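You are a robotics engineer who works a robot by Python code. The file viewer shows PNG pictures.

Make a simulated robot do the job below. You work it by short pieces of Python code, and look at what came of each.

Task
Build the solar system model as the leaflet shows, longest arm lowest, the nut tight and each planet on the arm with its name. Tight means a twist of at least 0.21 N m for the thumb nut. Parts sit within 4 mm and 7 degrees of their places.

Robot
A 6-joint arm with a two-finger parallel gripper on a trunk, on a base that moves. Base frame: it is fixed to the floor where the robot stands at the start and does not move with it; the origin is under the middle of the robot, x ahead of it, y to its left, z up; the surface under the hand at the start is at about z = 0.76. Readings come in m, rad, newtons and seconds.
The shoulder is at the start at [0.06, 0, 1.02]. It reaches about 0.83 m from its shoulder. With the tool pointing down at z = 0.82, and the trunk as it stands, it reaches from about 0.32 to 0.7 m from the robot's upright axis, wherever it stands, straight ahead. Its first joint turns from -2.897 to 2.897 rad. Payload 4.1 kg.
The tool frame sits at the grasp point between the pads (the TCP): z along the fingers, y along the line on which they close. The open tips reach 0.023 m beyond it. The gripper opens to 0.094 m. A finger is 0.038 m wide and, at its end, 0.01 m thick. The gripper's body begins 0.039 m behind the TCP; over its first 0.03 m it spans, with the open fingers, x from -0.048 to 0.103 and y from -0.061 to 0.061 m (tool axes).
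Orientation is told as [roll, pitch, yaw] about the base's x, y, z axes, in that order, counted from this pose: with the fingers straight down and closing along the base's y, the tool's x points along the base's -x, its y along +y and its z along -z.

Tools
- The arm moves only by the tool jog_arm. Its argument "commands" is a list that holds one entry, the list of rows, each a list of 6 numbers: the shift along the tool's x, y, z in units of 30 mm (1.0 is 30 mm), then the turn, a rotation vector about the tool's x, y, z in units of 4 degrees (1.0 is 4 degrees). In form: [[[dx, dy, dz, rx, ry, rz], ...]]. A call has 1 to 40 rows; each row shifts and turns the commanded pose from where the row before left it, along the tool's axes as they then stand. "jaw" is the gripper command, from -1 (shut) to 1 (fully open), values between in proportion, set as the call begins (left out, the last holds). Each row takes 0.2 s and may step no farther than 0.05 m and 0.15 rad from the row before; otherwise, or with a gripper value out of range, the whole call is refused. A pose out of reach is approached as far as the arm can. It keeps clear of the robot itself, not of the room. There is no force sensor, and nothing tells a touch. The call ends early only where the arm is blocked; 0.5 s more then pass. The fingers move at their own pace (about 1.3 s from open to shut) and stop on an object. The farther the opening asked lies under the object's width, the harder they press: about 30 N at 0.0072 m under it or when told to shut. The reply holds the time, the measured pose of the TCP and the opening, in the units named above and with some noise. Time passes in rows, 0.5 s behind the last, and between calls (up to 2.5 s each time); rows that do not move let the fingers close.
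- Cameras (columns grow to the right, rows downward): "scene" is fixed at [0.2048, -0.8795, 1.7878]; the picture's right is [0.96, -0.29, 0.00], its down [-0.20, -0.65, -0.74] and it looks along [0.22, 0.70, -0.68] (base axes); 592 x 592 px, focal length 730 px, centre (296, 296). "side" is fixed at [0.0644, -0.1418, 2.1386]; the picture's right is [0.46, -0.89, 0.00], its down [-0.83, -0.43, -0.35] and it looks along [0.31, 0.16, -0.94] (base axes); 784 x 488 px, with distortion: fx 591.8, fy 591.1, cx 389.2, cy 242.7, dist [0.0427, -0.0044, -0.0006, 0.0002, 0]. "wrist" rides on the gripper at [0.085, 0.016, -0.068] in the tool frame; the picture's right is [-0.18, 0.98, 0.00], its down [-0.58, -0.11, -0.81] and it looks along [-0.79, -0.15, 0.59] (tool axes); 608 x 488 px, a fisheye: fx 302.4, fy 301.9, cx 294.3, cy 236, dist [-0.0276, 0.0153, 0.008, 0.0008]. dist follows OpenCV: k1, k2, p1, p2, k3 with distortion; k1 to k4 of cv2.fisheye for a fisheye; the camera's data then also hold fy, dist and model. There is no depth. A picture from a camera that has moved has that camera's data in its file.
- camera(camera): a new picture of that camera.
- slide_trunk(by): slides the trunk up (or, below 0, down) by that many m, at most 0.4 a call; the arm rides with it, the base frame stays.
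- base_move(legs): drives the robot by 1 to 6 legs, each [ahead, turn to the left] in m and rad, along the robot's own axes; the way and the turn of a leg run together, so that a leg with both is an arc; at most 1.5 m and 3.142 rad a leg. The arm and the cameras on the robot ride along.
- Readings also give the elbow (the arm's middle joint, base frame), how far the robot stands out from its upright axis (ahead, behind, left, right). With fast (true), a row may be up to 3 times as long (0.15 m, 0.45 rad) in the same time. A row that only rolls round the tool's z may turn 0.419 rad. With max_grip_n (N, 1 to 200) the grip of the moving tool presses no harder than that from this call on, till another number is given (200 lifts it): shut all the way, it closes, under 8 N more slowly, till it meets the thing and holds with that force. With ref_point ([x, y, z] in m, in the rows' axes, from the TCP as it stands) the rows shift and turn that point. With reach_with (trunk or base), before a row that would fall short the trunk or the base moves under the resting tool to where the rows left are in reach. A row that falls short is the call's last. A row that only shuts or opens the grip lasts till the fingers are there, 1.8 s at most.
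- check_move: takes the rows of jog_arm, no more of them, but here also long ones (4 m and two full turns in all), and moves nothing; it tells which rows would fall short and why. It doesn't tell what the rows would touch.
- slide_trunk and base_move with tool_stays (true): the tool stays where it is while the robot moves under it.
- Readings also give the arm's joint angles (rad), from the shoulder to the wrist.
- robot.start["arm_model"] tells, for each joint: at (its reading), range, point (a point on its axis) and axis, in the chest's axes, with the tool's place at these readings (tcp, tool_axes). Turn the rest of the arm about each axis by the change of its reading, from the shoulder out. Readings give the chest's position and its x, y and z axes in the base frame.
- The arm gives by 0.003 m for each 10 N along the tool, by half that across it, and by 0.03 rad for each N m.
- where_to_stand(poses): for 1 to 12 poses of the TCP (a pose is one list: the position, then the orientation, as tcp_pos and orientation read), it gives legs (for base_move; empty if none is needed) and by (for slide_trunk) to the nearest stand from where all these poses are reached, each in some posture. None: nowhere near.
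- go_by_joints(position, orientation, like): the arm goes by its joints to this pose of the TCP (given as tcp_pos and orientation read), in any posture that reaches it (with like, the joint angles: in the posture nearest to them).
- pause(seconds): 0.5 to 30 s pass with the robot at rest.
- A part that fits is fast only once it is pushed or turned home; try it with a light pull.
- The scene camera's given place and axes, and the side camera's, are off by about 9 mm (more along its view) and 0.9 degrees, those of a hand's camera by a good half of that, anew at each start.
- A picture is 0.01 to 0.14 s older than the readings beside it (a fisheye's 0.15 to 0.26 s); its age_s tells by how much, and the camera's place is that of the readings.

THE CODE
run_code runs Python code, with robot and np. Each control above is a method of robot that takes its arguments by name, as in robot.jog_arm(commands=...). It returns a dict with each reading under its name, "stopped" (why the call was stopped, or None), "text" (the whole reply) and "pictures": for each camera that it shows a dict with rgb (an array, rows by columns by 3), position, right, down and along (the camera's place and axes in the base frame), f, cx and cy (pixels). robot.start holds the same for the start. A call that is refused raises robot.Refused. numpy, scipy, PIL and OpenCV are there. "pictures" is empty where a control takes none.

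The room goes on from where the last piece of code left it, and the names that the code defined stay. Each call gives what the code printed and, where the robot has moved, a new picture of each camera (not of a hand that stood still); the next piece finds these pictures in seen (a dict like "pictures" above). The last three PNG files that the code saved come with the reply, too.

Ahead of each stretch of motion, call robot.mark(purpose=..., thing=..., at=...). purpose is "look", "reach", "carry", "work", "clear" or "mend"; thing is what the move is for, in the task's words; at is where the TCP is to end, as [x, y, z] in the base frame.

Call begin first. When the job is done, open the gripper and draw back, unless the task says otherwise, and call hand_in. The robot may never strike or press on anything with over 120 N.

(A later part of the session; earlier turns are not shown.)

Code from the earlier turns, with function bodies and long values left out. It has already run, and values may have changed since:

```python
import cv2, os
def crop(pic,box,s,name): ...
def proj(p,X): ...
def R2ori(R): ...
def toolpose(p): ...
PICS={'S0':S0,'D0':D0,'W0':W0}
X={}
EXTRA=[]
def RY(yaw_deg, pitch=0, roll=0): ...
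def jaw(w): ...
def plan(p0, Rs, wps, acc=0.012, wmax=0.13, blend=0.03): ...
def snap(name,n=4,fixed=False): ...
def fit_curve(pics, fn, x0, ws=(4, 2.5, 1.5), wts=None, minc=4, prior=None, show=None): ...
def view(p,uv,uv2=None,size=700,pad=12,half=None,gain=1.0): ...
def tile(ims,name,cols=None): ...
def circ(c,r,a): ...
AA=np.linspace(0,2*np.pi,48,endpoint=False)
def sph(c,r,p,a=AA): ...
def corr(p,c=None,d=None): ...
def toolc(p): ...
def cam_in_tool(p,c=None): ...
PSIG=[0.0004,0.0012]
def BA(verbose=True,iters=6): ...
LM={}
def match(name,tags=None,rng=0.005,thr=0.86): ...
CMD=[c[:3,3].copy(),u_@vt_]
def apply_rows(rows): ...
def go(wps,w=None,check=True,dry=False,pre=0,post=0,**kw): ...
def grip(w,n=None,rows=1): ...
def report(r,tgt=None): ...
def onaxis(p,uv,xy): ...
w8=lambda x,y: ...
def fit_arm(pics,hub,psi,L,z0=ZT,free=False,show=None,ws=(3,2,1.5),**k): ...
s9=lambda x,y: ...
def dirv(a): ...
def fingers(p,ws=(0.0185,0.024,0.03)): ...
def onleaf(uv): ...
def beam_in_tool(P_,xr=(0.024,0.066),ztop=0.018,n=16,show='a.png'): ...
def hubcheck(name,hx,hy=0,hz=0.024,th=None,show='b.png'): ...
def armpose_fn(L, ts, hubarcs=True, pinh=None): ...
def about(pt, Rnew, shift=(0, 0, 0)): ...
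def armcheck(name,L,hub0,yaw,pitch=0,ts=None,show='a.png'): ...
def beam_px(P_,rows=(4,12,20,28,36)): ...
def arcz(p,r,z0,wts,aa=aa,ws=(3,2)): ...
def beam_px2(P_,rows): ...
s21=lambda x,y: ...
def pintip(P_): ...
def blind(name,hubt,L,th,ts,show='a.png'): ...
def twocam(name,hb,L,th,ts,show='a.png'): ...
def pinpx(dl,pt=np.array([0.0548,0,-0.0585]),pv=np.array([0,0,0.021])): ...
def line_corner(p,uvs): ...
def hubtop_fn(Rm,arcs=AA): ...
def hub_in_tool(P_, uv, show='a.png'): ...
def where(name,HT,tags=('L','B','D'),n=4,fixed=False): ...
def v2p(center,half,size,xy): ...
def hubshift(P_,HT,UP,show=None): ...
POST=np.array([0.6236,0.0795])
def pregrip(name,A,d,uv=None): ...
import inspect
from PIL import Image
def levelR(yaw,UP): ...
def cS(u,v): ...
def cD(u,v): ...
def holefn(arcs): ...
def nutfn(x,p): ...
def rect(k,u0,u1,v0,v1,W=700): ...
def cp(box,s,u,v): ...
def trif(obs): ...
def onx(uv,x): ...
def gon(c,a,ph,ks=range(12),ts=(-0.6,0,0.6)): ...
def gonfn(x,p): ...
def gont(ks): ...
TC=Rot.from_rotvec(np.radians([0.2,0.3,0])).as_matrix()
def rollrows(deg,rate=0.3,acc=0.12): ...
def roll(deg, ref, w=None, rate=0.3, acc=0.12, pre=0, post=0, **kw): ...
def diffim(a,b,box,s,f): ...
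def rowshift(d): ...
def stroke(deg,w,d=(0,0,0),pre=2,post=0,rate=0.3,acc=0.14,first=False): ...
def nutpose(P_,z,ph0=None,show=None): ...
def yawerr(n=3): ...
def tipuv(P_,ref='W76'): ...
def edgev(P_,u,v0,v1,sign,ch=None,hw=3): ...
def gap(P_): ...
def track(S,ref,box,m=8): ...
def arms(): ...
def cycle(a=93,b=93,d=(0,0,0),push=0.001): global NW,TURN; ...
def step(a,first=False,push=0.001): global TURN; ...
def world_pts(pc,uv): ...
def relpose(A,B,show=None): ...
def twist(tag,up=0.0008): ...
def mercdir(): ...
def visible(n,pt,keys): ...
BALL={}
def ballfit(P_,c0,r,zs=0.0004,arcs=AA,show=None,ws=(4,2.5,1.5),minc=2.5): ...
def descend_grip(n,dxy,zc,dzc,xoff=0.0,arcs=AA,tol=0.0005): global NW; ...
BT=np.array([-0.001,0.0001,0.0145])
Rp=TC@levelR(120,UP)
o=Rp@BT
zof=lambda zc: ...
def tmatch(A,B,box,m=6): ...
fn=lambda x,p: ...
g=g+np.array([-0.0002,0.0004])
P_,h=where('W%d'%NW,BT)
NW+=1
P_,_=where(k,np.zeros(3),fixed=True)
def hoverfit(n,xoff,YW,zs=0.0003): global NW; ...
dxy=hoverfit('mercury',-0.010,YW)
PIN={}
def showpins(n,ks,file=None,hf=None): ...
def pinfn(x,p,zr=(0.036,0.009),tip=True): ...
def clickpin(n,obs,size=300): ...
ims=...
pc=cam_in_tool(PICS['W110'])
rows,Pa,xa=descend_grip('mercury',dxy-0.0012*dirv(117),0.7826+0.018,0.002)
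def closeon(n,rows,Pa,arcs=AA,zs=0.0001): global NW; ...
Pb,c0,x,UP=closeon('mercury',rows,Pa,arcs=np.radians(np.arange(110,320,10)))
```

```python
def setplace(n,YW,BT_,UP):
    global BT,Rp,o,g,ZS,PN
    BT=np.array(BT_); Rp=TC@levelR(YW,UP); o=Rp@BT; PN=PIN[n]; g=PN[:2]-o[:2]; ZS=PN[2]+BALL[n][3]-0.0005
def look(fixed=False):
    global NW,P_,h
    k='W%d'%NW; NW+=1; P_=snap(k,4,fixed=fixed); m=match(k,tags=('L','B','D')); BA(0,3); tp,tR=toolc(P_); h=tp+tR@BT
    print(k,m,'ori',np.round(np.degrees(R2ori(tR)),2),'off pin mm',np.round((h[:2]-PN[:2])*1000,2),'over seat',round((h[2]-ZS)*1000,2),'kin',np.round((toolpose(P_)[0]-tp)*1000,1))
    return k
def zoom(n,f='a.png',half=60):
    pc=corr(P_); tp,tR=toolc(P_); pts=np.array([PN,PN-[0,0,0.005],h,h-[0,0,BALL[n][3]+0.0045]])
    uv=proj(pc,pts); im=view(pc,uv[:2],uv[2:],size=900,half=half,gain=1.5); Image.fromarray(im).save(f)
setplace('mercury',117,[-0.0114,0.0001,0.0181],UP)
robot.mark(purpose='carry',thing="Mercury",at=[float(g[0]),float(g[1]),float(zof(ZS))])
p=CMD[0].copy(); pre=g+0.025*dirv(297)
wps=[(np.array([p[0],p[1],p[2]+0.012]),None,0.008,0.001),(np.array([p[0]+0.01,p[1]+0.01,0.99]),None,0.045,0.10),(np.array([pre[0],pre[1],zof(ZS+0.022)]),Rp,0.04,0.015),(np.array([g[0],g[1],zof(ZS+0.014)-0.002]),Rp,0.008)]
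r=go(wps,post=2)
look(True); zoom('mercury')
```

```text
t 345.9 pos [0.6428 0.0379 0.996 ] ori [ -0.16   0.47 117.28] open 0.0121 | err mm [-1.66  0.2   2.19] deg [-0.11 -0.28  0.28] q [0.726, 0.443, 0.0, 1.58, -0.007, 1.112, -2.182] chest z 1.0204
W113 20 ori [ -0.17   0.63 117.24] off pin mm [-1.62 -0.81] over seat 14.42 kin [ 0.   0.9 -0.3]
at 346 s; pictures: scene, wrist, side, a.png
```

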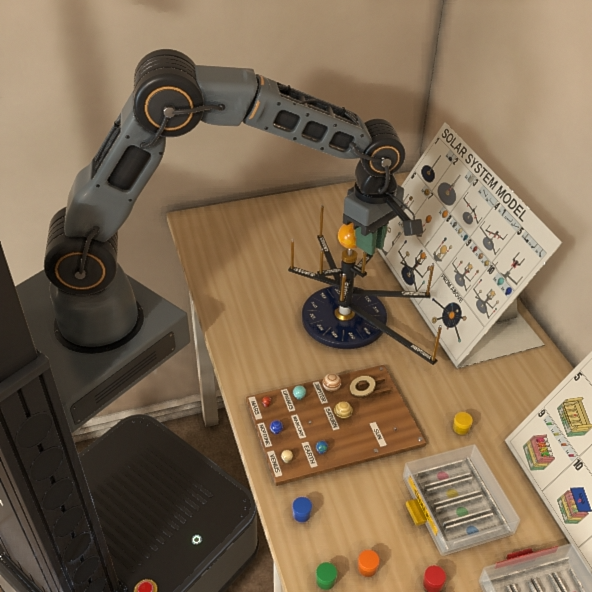

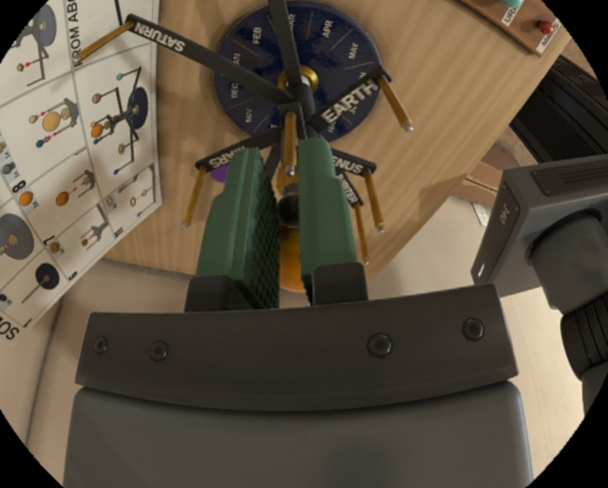

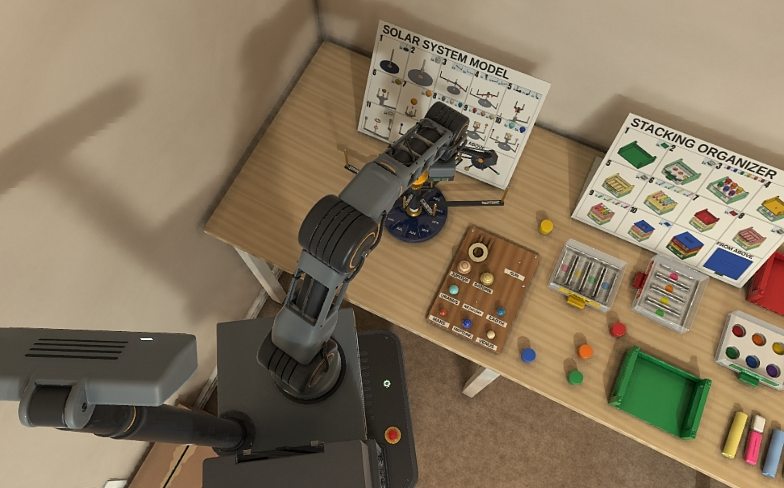

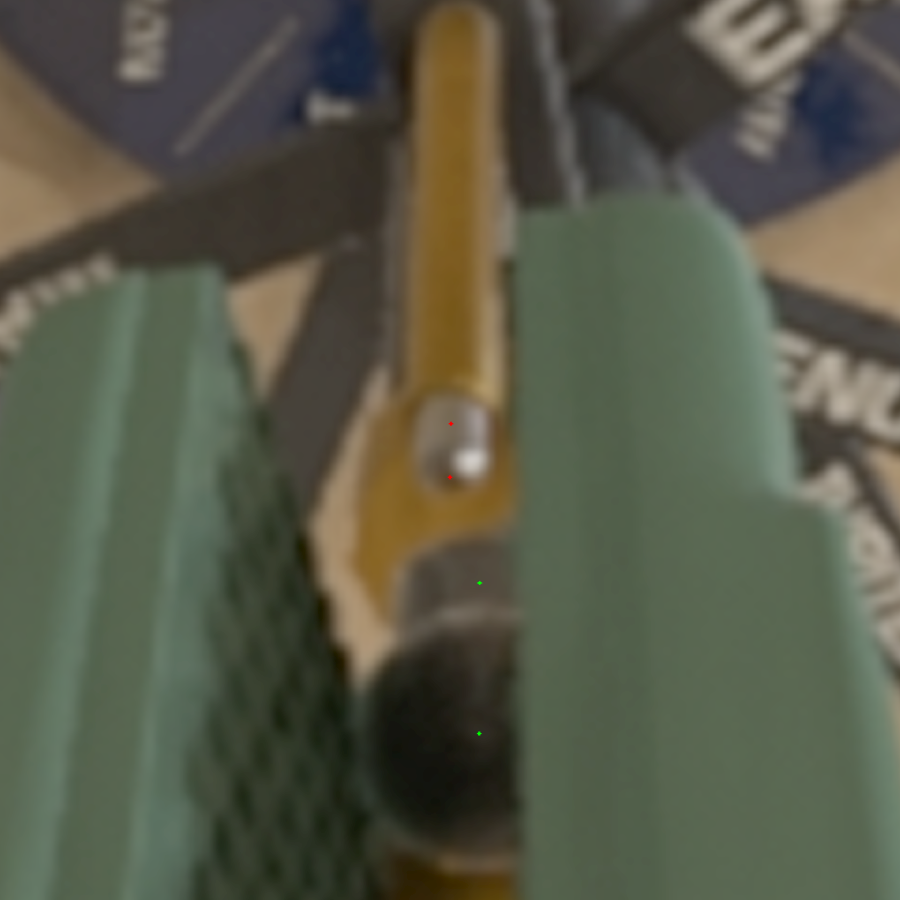

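```python
def lower(over,gain=0.9,sp=0.004,post=2,fixed=False):
    p=CMD[0].copy(); p[:2]-=gain*(h[:2]-PN[:2]); p[2]+=(ZS+over)-h[2]
    r=go([(p,Rp,sp)],post=post); return look(fixed)
lower(0.0068); zoom('mercury')
```

```text
t 347.0 pos [0.6438 0.0379 0.9891] ori [ -0.12   0.61 117.22] open 0.0121 | err mm [-2.09 -0.47  2.9 ] deg [-0.25 -0.31  0.22] q [0.724, 0.456, 0.0, 1.581, -0.007, 1.098, -2.18] chest z 1.0204
W114 21 ori [ -0.21   0.61 117.28] off pin mm [-0.29  0.17] over seat 6.73 kin [-0.3 -0.   0.5]
at 347 s; pictures: scene, wrist, side, a.png
```

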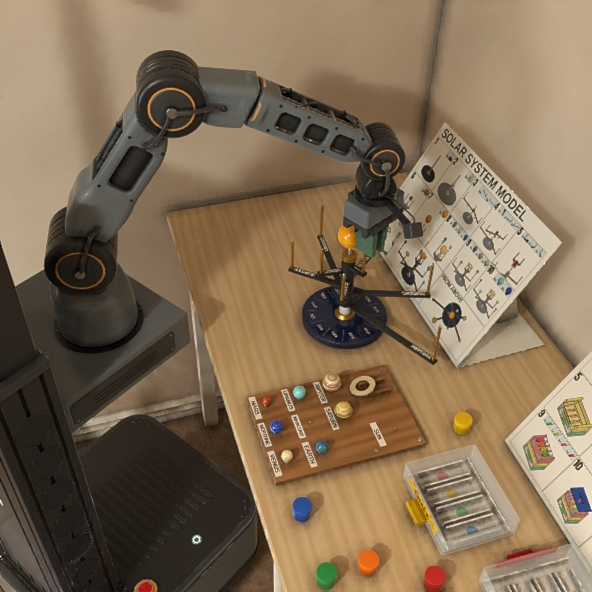

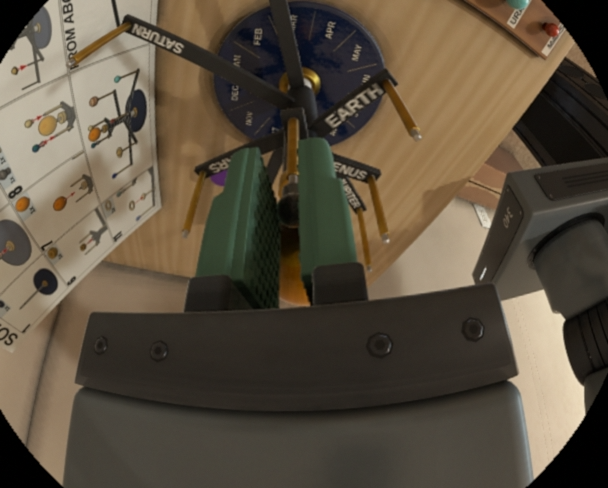

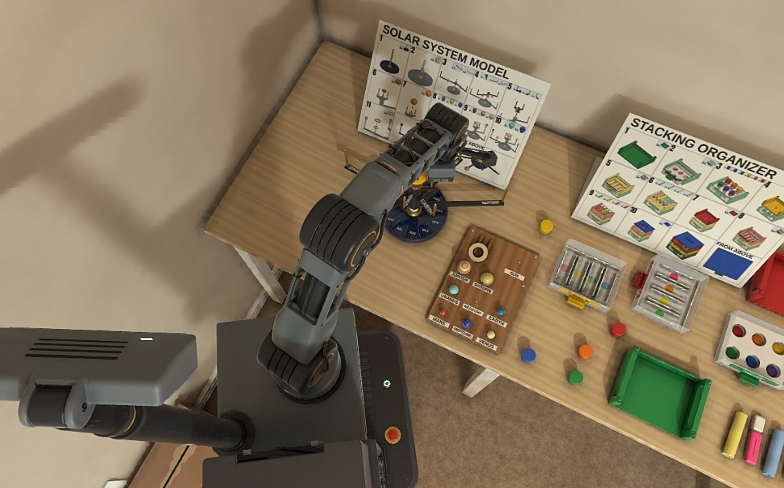

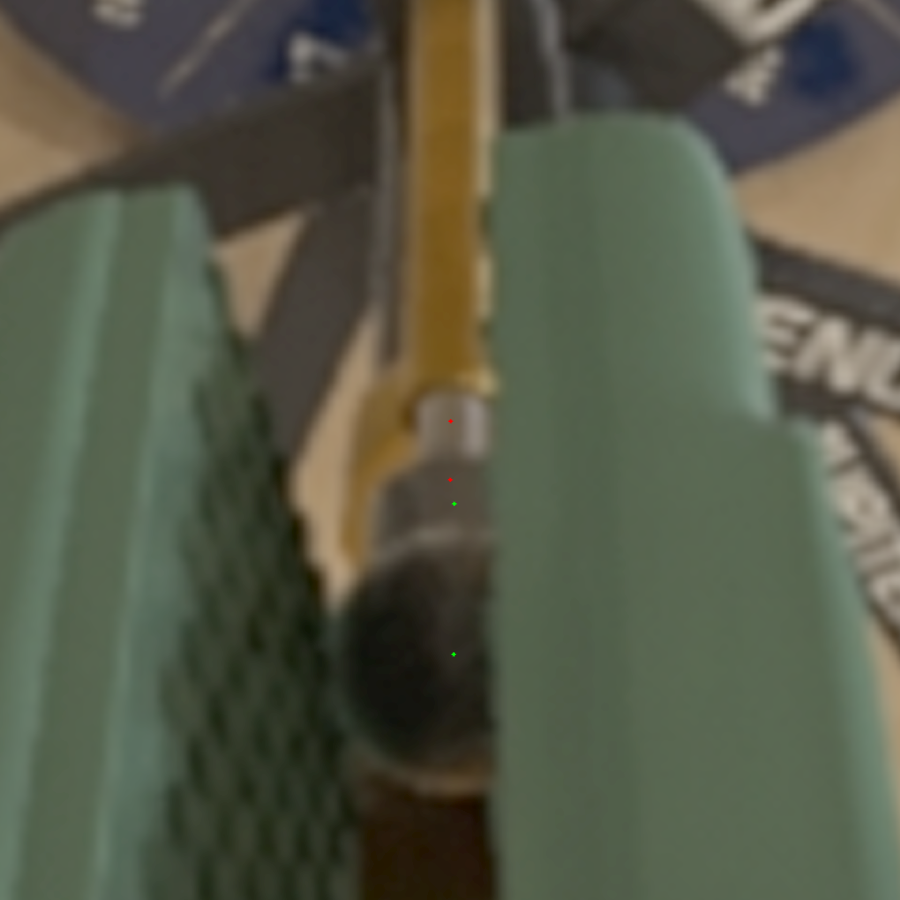

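```python
Pc=P_
lower(-0.0028,gain=0.5,sp=0.0025,fixed=True); zoom('mercury')
print(track(P_,Pc,(280,190,298,228),m=4))
```

```text
t 348.5 pos [0.645  0.0388 0.9862] ori [ -0.47   0.61 117.27] open 0.0121 | err mm [-1.04  0.48  9.53] deg [-0.09 -0.62  0.28] q [0.724, 0.461, 0.0, 1.585, -0.003, 1.086, -2.18] chest z 1.0202
W115 21 ori [ -0.42   0.62 117.29] off pin mm [0.28 0.6 ] over seat 3.56 kin [0.4 0.5 0.8]
(0.0, 0.0, 0.98)
at 349 s; pictures: scene, wrist, side, a.png
```

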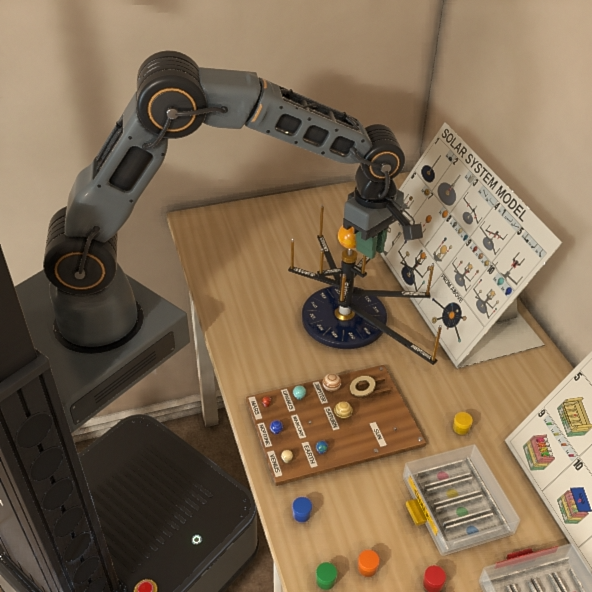

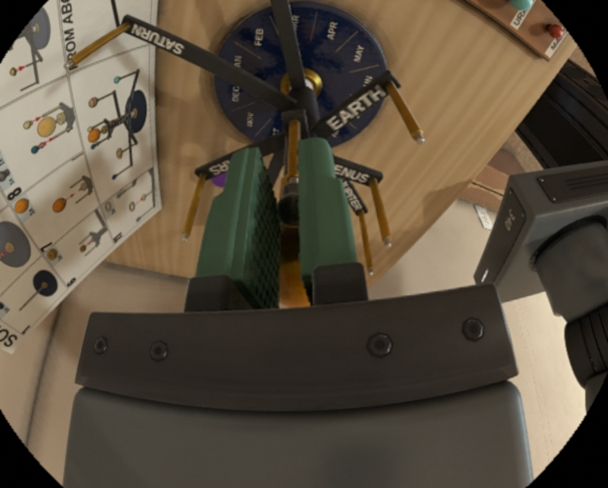

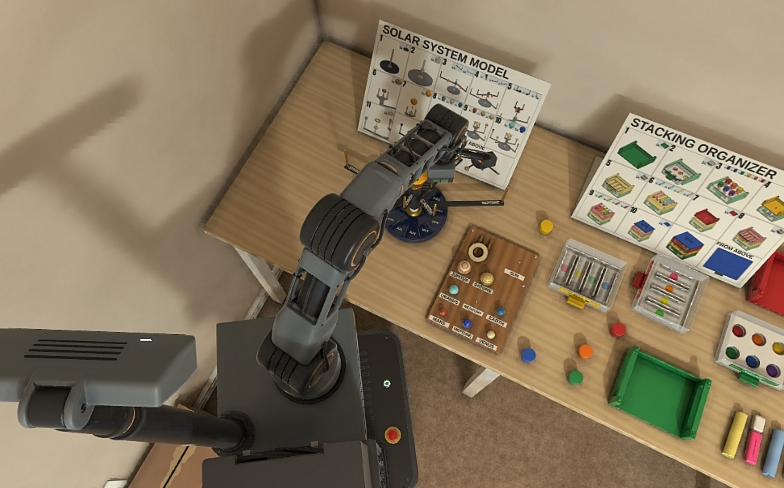

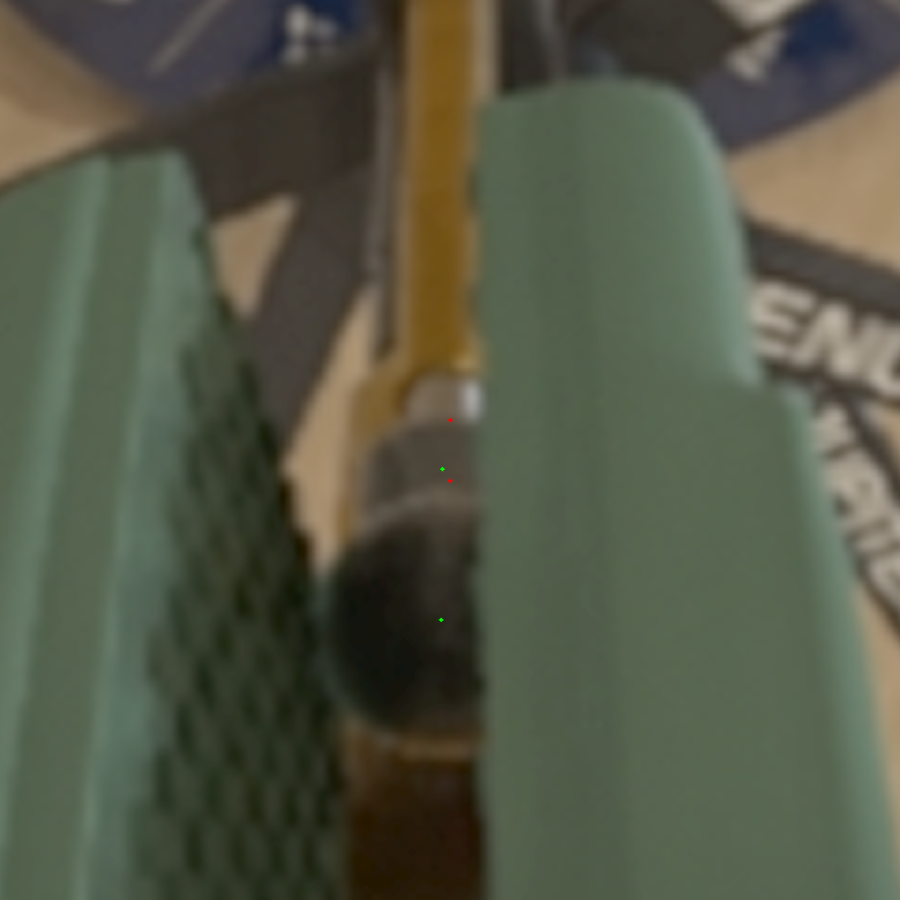

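```python
robot.mark(purpose='mend',thing="Mercury",at=[float(CMD[0][0]),float(CMD[0][1]),0.988])
p=CMD[0].copy(); p[2]+=0.0095
r=go([(p,Rp,0.005)],post=2); look(True)
def overlay(k,n,half=30,rn=0.005,dn=0.004,size=600,PN_=None):
    P=PICS[k]; pc=corr(P); tp,tR=toolc(P); hh=tp+tR@BT; r_=BALL[n][3]; A=AA[::2]; PN_=PN if PN_ is None else PN_
    a=np.vstack([circ(PN_-[0,0,0.005],0.0028,A)[0],circ(PN_-[0,0,0.0007],0.002,A[::2])[0],PN_[None]])
    b=np.vstack([circ(hh-[0,0,r_+dn],rn,A)[0],sph(hh,r_,pc,A)[0],(hh-[0,0,r_+dn])[None]])
    ua,ub=proj(pc,a),proj(pc,b); c=ub[-1]; s=size/(2*half)
    M=np.array([[s,0,size/2-s*c[0]],[0,s,size/2-s*c[1]]]); im=cv2.warpAffine(P['rgb'],M,(size,size),flags=cv2.INTER_CUBIC); im=(255*(im/255.)**(1/1.6)).astype(np.uint8)
    for q,col in ((ua,(255,0,0)),(ub,(0,255,0))):
        for a_ in q: cv2.circle(im,tuple(np.round((M[:,:2]@a_+M[:,2])*16).astype(int)),20,col,-1,cv2.LINE_AA,4)
    return im
tile([overlay(k,'mercury') for k in ('W112','W113','W114','W115','W116')],'a.png',cols=3)
```

```text
t 349.6 pos [0.644  0.0388 0.9878] ori [ -0.18   0.59 117.28] open 0.0121 | err mm [-2.06  0.54  1.57] deg [-0.21 -0.36  0.28] q [0.723, 0.456, 0.0, 1.581, -0.007, 1.096, -2.178] chest z 1.0195
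W116 21 ori [ -0.22   0.61 117.27] off pin mm [-0.16  0.96] over seat 6.05 kin [-0.2  0.1 -0.2]
at 350 s; pictures: scene, wrist, side, a.png
```

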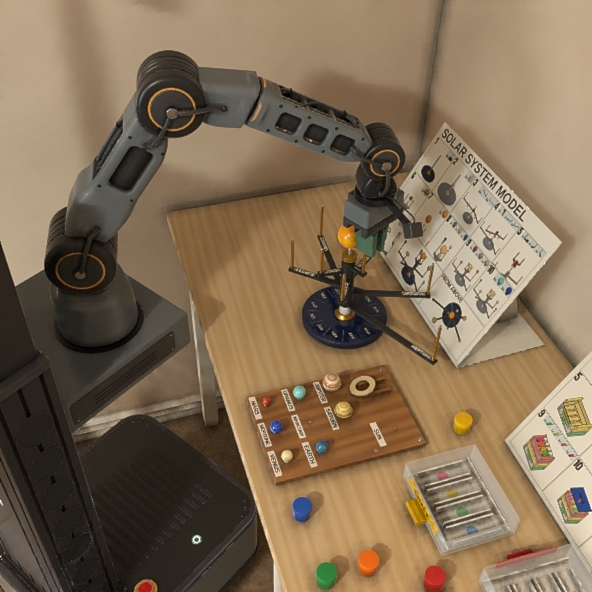

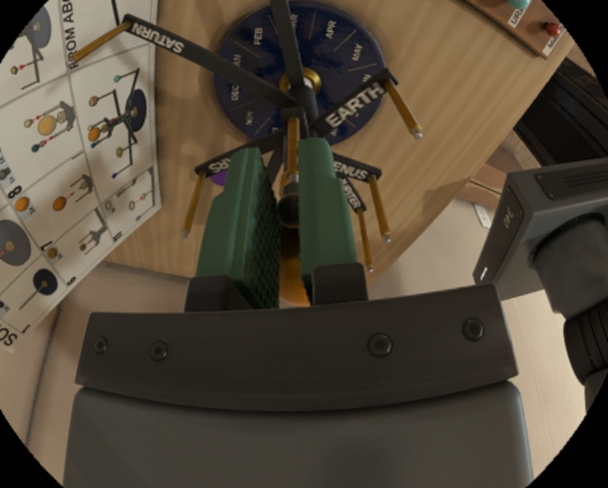

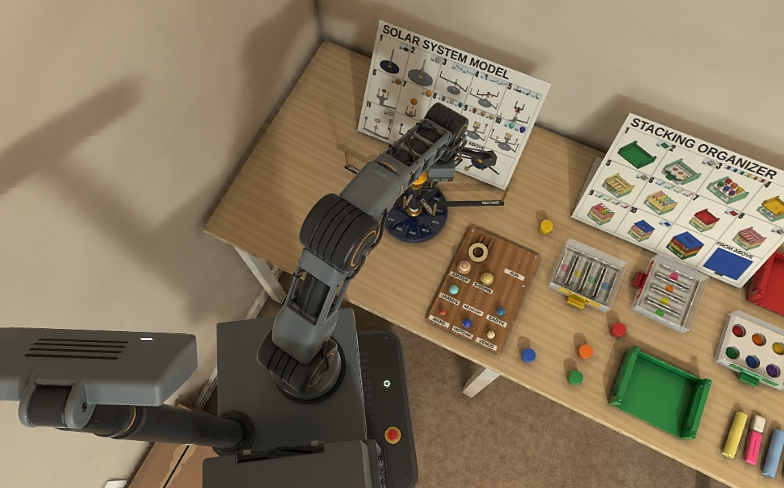

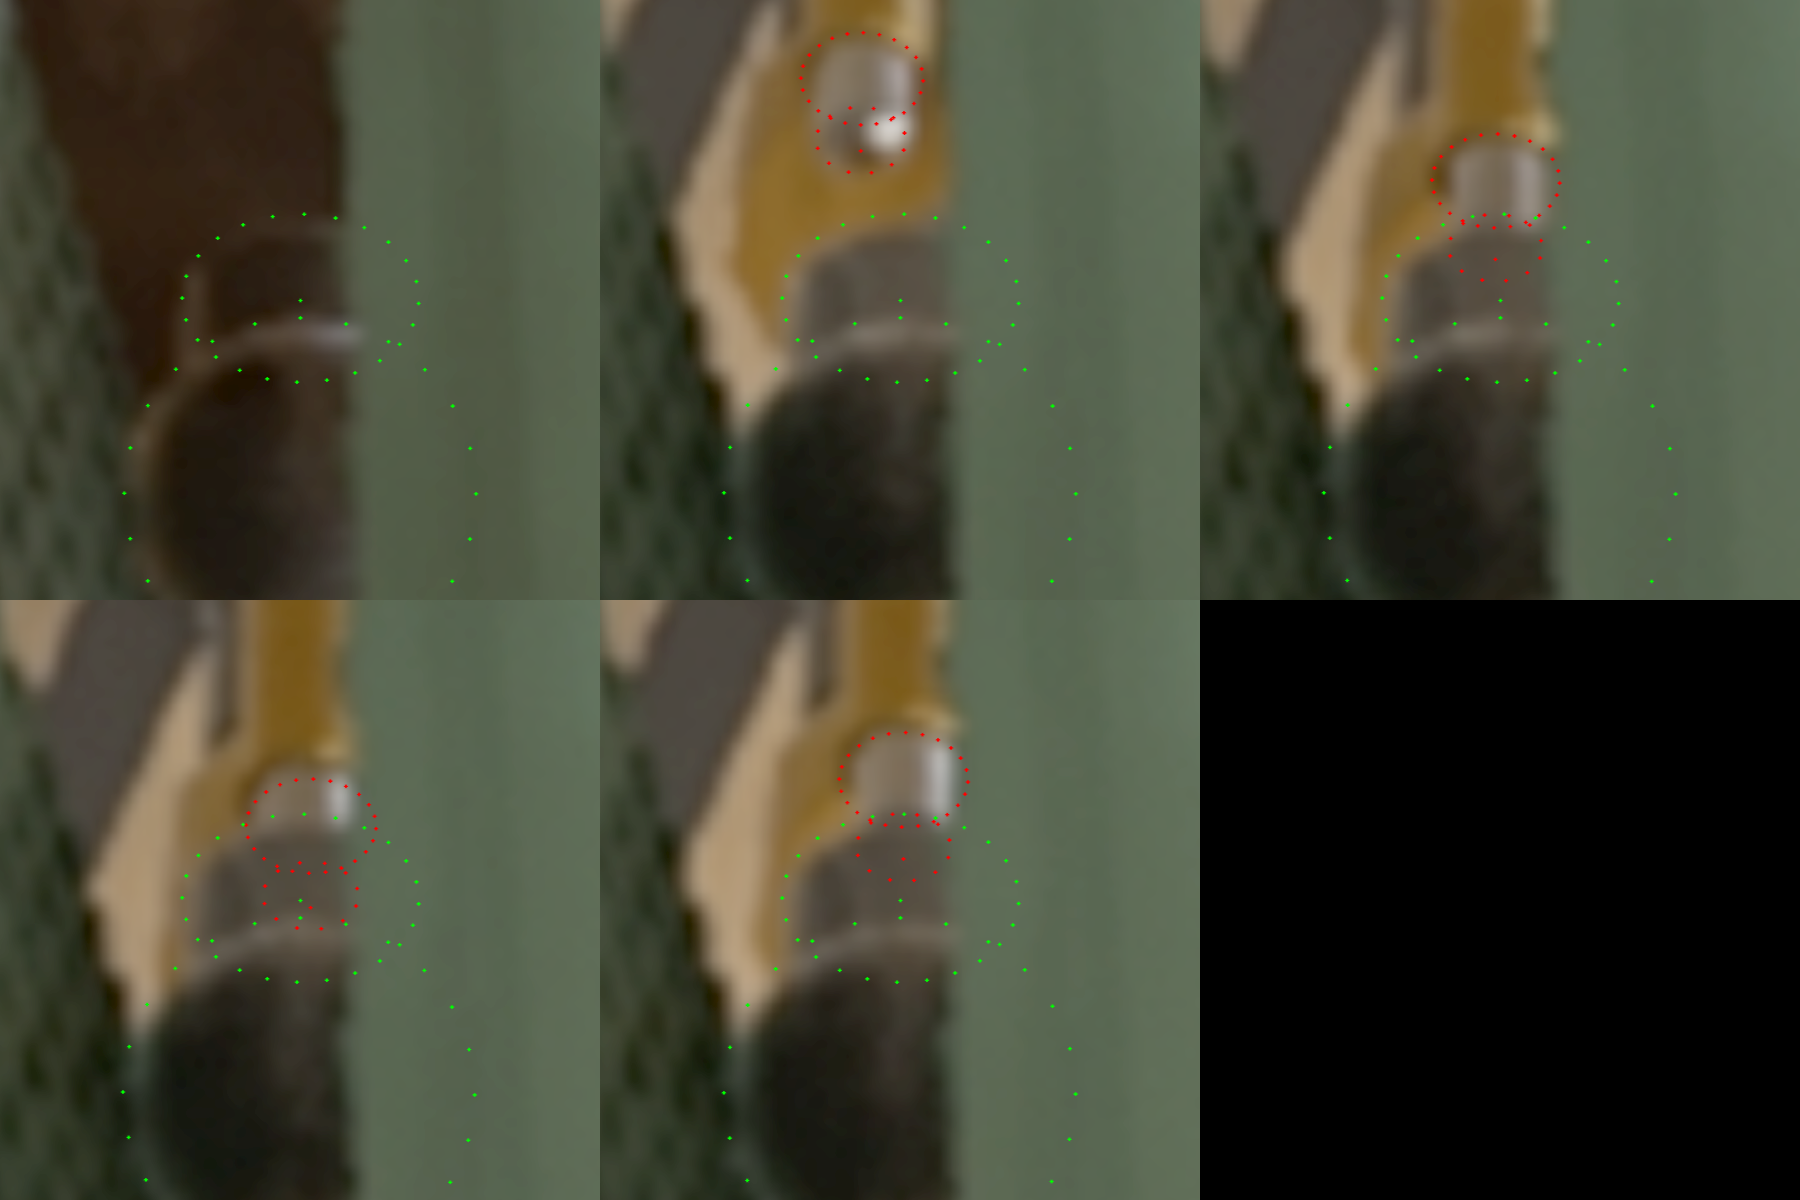

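```python
BT=np.array([-0.0120,0.0001,0.0181]); tp,tR=toolc(P_); h=tp+tR@BT
lower(0.0058,gain=1.0,sp=0.004,post=1)
if np.linalg.norm(h[:2]-PN[:2])<0.0007:
    lower(0.0025,gain=0.5,sp=0.002,post=1)
tile([overlay('W%d'%i,'mercury') for i in range(117,NW)],'a.png',cols=3)
```

```text
t 350.2 pos [0.6455 0.0365 0.9884] ori [ -0.1    0.55 117.27] open 0.0121 | err mm [-1.   -0.37  2.45] deg [-0.21 -0.26  0.27] q [0.728, 0.459, 0.0, 1.576, -0.007, 1.098, -2.182] chest z 1.0195
W117 21 ori [ -0.15   0.51 117.33] off pin mm [-0.05  0.15] over seat 6.31 kin [ 0.8 -0.9  0.2]
t 351.0 pos [0.6454 0.0373 0.9836] ori [ -0.19   0.54 117.33] open 0.0121 | err mm [-1.13  0.55  1.41] deg [-0.15 -0.33  0.33] q [0.728, 0.464, 0.0, 1.581, -0.005, 1.091, -2.182] chest z 1.0195
W118 20 ori [ -0.23   0.56 117.27] off pin mm [ 0.34 -1.03] over seat 3.6 kin [ 0.4  1.1 -2. ]
at 351 s; pictures: scene, wrist, side, a.png
```

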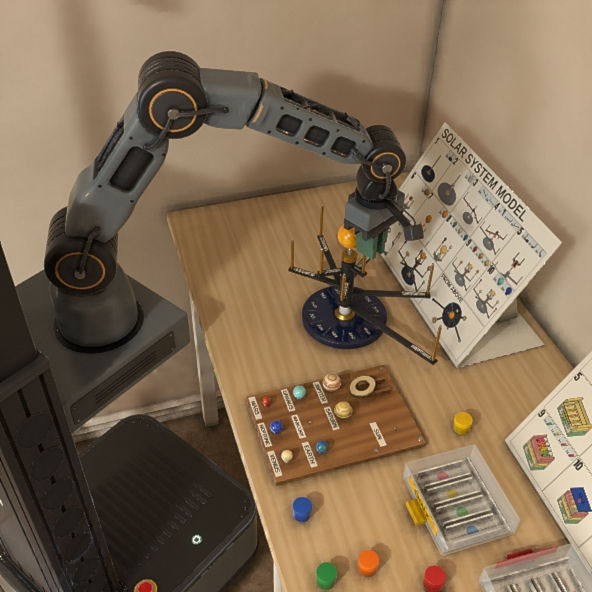

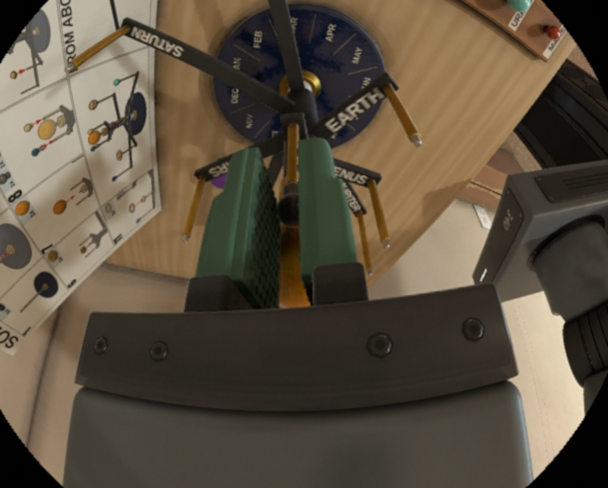

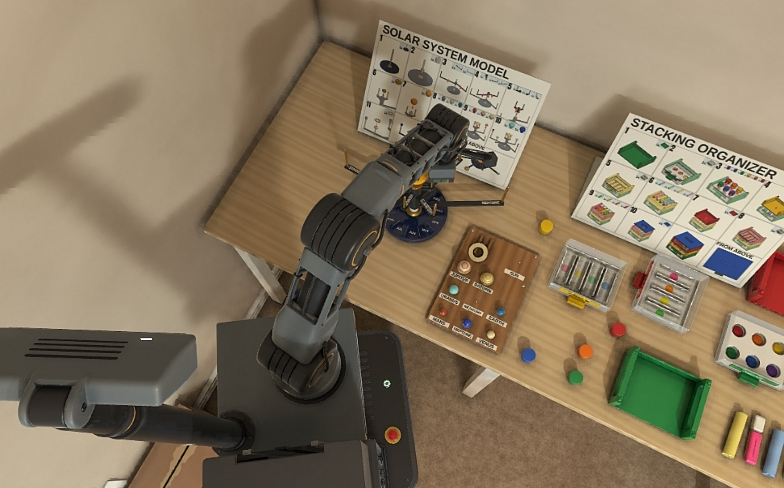

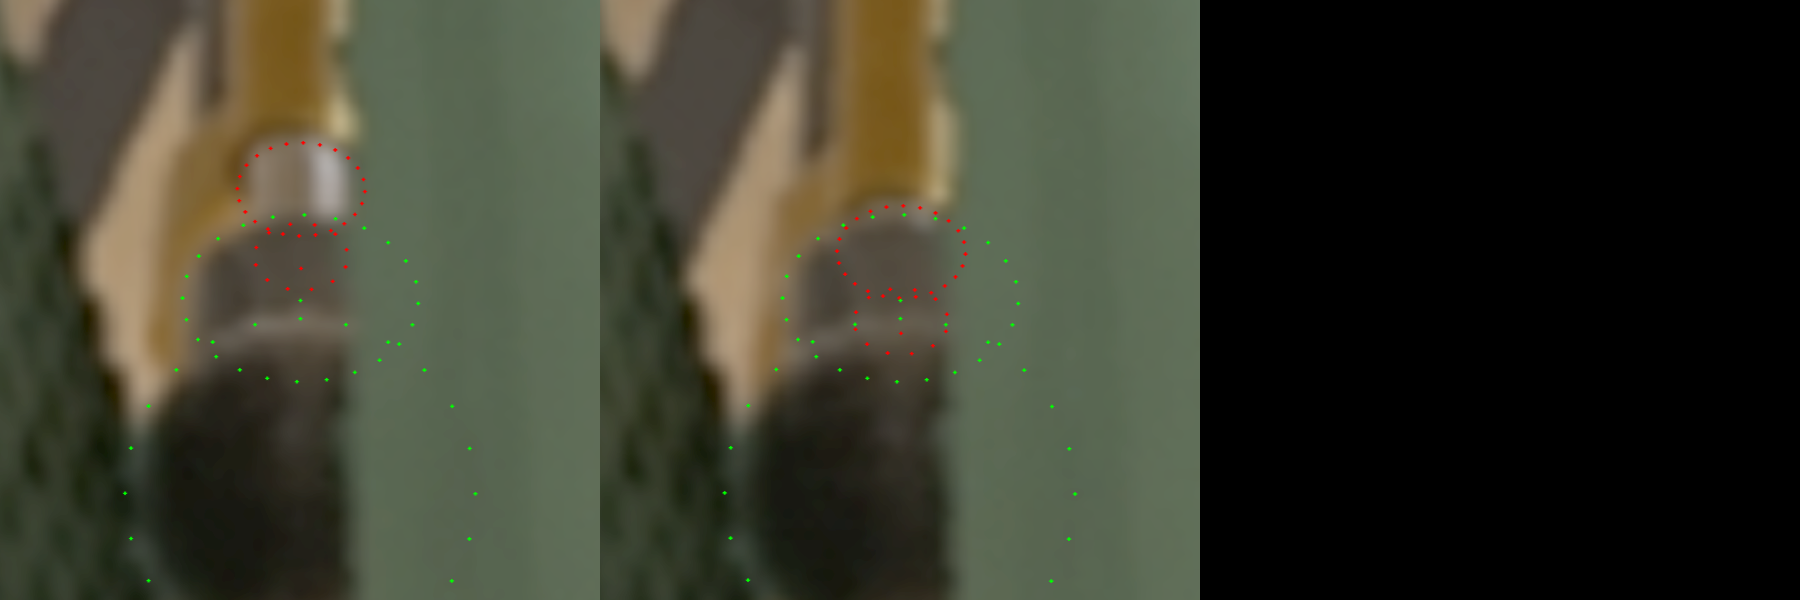

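```python
robot.mark(purpose='work',thing="Mercury",at=[float(CMD[0][0]),float(CMD[0][1]),0.982])
p=CMD[0].copy(); p[2]-=0.0055
r=go([(p,Rp,0.0025)],post=2); k=look(True)
tile([overlay(k,'mercury',half=45,size=900)],'a.png')
```

```text
t 352.1 pos [0.6451 0.0374 0.9814] ori [ -0.19   0.51 117.21] open 0.0121 | err mm [-1.45  0.63  4.74] deg [-0.13 -0.33  0.21] q [0.728, 0.468, 0.0, 1.588, -0.005, 1.079, -2.182] chest z 1.0196
W119 20 ori [ -0.19   0.49 117.29] off pin mm [-0.01 -0.01] over seat -1.05 kin [0.4 0.2 0.5]
at 352 s; pictures: scene, wrist, side, a.png
```

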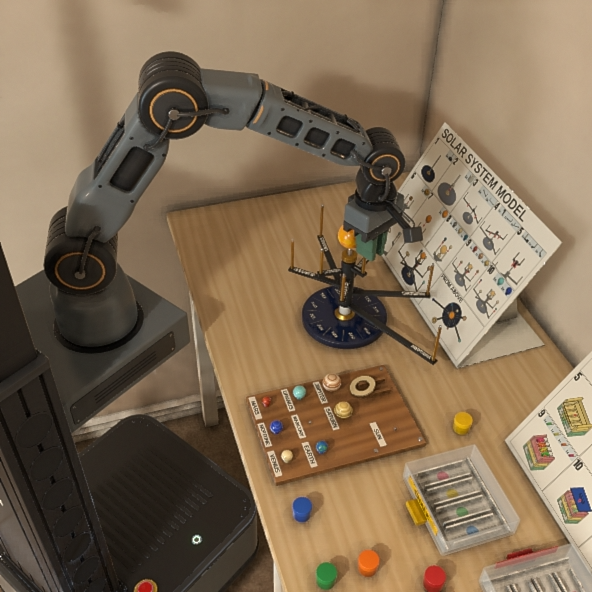

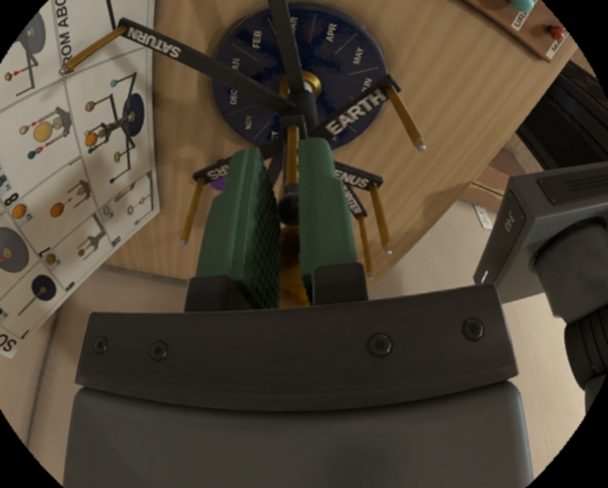

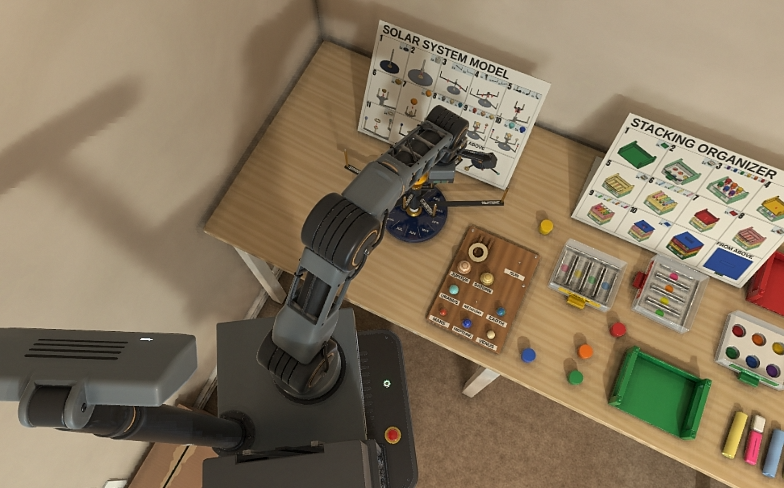

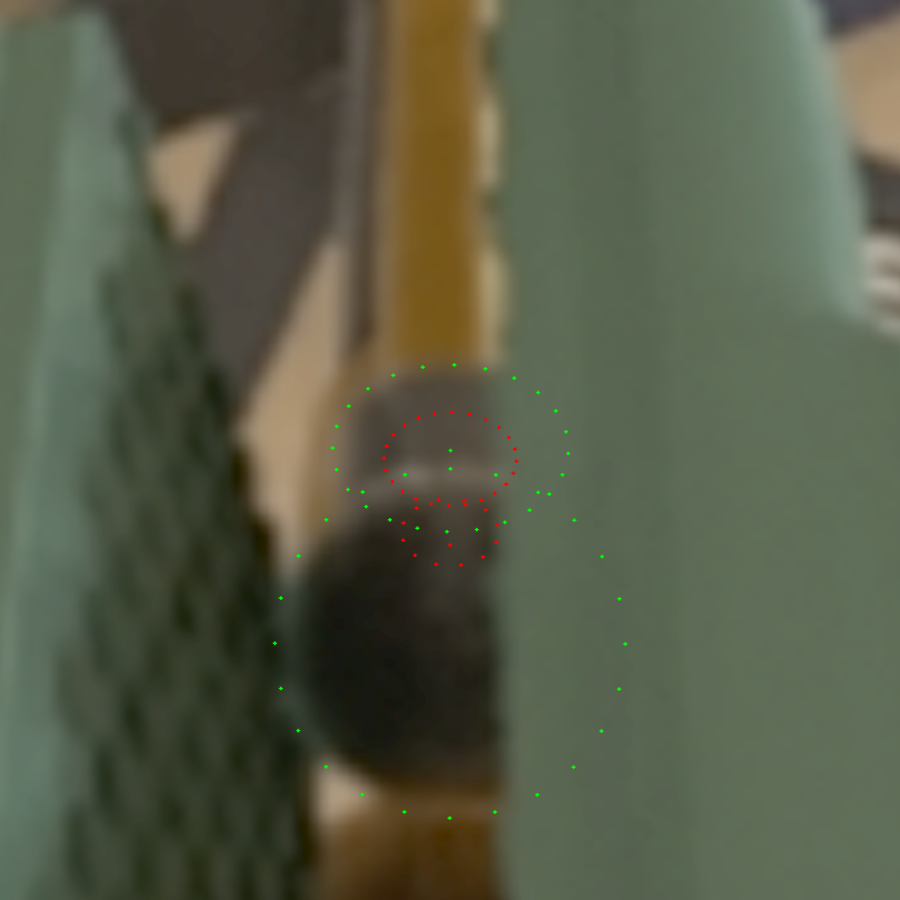

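```python
def release(thing,w,ztop,out=(0,0),unload=0.0025):
    p=CMD[0].copy(); robot.mark(purpose='clear',thing=thing,at=[float(p[0]+out[0]),float(p[1]+out[1]),float(ztop)])
    rows=[[0.]*6,rowshift([0,0,unload]),[0.]*6]
    rr,PP,RM=plan(p+[0,0,unload],CMD[1],[(np.array([p[0]+out[0],p[1]+out[1],ztop]),None,0.03)])
    rows+=rr+[[0.]*6]
    r=robot.jog_arm(commands=[rows],jaw=jaw(w)); apply_rows(rows); report(r,CMD); assert not r['stopped']
release('Mercury',0.030,1.005,out=0.003*dirv(297))
k=look(True); crop(P_,(190,60,390,260),4,'c.png')
BALL['venus']=np.array([0.4170,-0.2188,0.7841,0.0085])
b=BALL['venus']; YW=60; t=b[:2]-0.004*dirv(YW)
robot.mark(purpose='reach',thing="Venus",at=[float(t[0]),float(t[1]),float(b[2]+0.018)])
r=go([(np.array([0.63,0.0,1.005]),RY(112),0.03,0.02),(np.array([0.47,-0.17,0.97]),RY(72),0.048,0.08),(np.array([t[0],t[1],0.89]),RY(YW),0.048,0.04),(np.array([t[0],t[1],0.835]),None,0.03)],post=2)
dxy=hoverfit('venus',-0.004,YW)
```

```text
t 354.4 pos [0.6464 0.0351 1.007 ] ori [ -0.23   0.57 117.18] open 0.0302 | err mm [-1.51  1.07  2.02] deg [-0.16 -0.38  0.18] q [0.733, 0.443, 0.0, 1.541, -0.005, 1.148, -2.189] chest z 1.0195
W120 22 ori [ -0.25   0.58 117.24] off pin mm [ 1.81 -2.64] over seat 24.28 kin [-0.1  0.6  0.8]
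t 357.9 pos [ 0.4137 -0.2236  0.8393] ori [-0.5  -0.16 60.19] open 0.0302 | err mm [-1.35 -1.37  4.28] deg [-0.11 -0.52  0.19] q [1.506, 0.539, 0.0, 1.99, 0.01, 0.607, -1.976] chest z 1.0195
W121 2 [ 0.4179 -0.2175  0.7841  0.0091] (0.09, 47) vs [0.94 1.35 0.02 0.62] move [2.31 2.52] z err 3.59
at 358 s; pictures: scene, wrist, side, c.png, b.png
```

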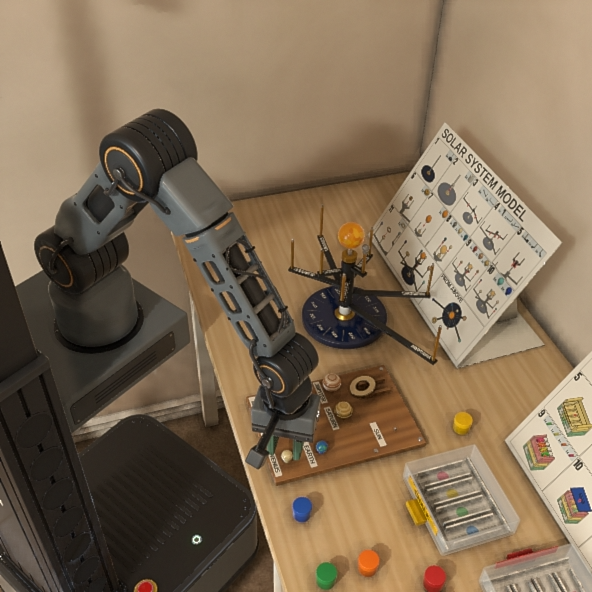

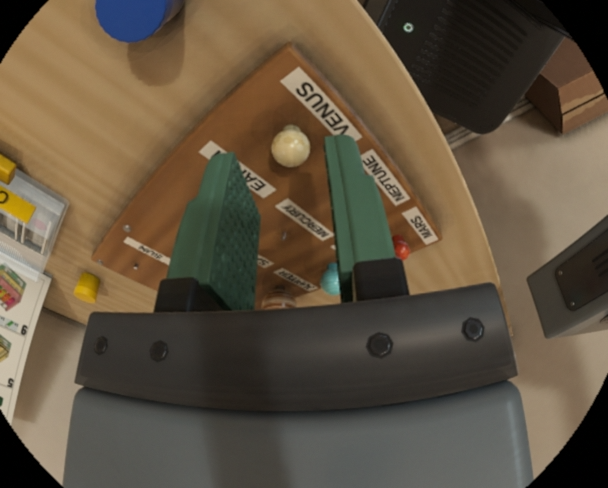

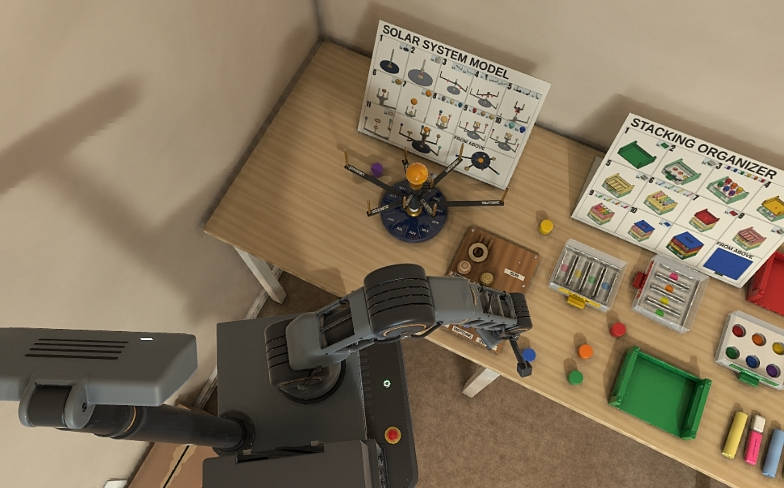

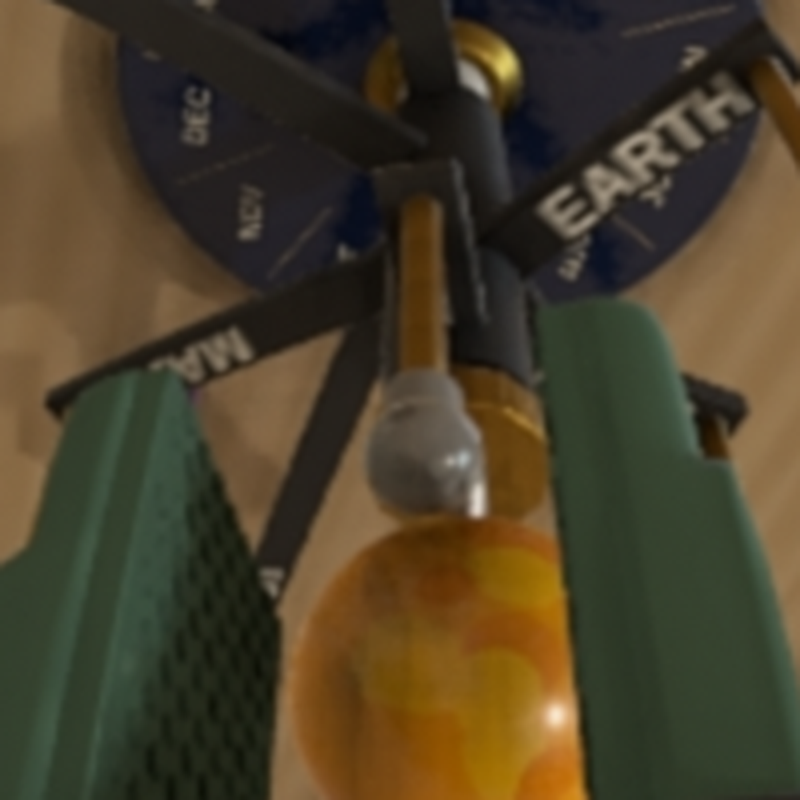

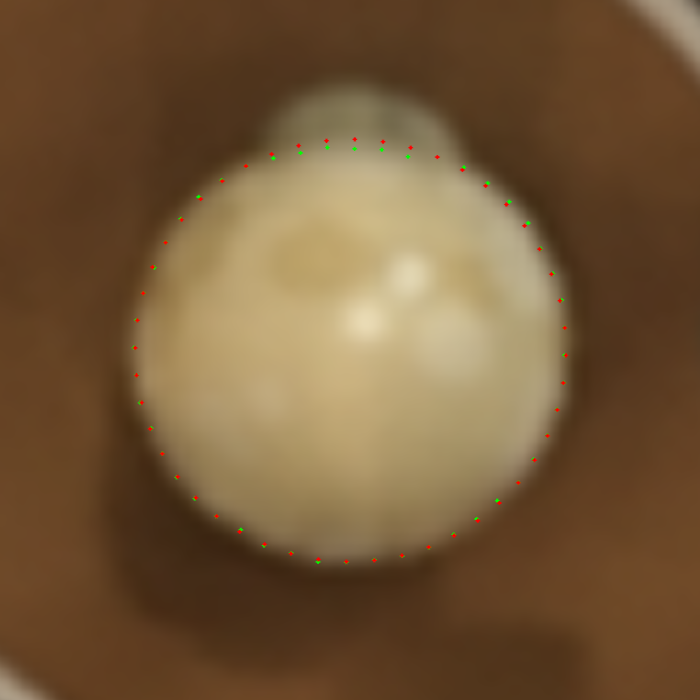

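```python
import types
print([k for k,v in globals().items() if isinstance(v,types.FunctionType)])
print({k:(v[0],v[3]) for k,v in LM.items() if k.startswith('_B')})
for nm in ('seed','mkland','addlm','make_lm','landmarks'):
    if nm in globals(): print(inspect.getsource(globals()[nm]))
print(EXTRA[:2],PSIG)
```

```text
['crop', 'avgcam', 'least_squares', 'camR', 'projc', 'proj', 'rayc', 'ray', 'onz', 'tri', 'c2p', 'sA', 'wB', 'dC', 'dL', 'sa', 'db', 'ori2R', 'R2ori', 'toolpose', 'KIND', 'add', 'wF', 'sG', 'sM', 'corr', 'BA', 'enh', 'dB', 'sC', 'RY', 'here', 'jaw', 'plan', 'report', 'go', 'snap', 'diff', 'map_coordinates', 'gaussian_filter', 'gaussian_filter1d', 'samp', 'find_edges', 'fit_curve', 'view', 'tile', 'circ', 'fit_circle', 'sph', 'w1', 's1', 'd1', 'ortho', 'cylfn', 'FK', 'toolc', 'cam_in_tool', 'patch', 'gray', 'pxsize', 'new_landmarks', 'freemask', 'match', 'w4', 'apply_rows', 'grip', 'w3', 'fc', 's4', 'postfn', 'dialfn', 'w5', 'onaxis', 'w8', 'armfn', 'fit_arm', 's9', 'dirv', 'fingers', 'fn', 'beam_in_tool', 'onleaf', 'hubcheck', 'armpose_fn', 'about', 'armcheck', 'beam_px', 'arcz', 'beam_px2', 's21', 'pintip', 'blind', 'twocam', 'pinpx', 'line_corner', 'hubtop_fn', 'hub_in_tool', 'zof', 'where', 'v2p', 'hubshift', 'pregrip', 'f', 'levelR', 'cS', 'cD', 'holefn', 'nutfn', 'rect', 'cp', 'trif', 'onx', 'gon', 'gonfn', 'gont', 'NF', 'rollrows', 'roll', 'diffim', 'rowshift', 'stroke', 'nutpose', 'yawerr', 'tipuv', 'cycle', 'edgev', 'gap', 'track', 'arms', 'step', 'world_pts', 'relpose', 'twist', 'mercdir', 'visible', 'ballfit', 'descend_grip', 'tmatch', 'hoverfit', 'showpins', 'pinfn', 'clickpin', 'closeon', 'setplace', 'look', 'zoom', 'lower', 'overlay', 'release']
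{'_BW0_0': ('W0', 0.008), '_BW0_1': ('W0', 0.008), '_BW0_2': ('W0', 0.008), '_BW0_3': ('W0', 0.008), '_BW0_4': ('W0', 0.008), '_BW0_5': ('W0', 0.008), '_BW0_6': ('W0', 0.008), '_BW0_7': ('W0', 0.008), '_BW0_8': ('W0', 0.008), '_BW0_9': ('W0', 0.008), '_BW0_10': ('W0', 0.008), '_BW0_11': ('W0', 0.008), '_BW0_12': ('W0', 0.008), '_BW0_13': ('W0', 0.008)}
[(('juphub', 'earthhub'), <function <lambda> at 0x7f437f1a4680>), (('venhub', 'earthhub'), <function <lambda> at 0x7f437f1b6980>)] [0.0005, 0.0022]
at 358 s; pictures: none, as the robot has not moved
```

```python
print(len(EXTRA))
B_=np.array([X[k] for k in X if k.startswith('_B')]); print(B_[:,2].mean(),B_[:,2].std())
```

```text
15
0.7720910263170879 0.00018278157131409277
at 358 s; pictures: none, as the robot has not moved
```

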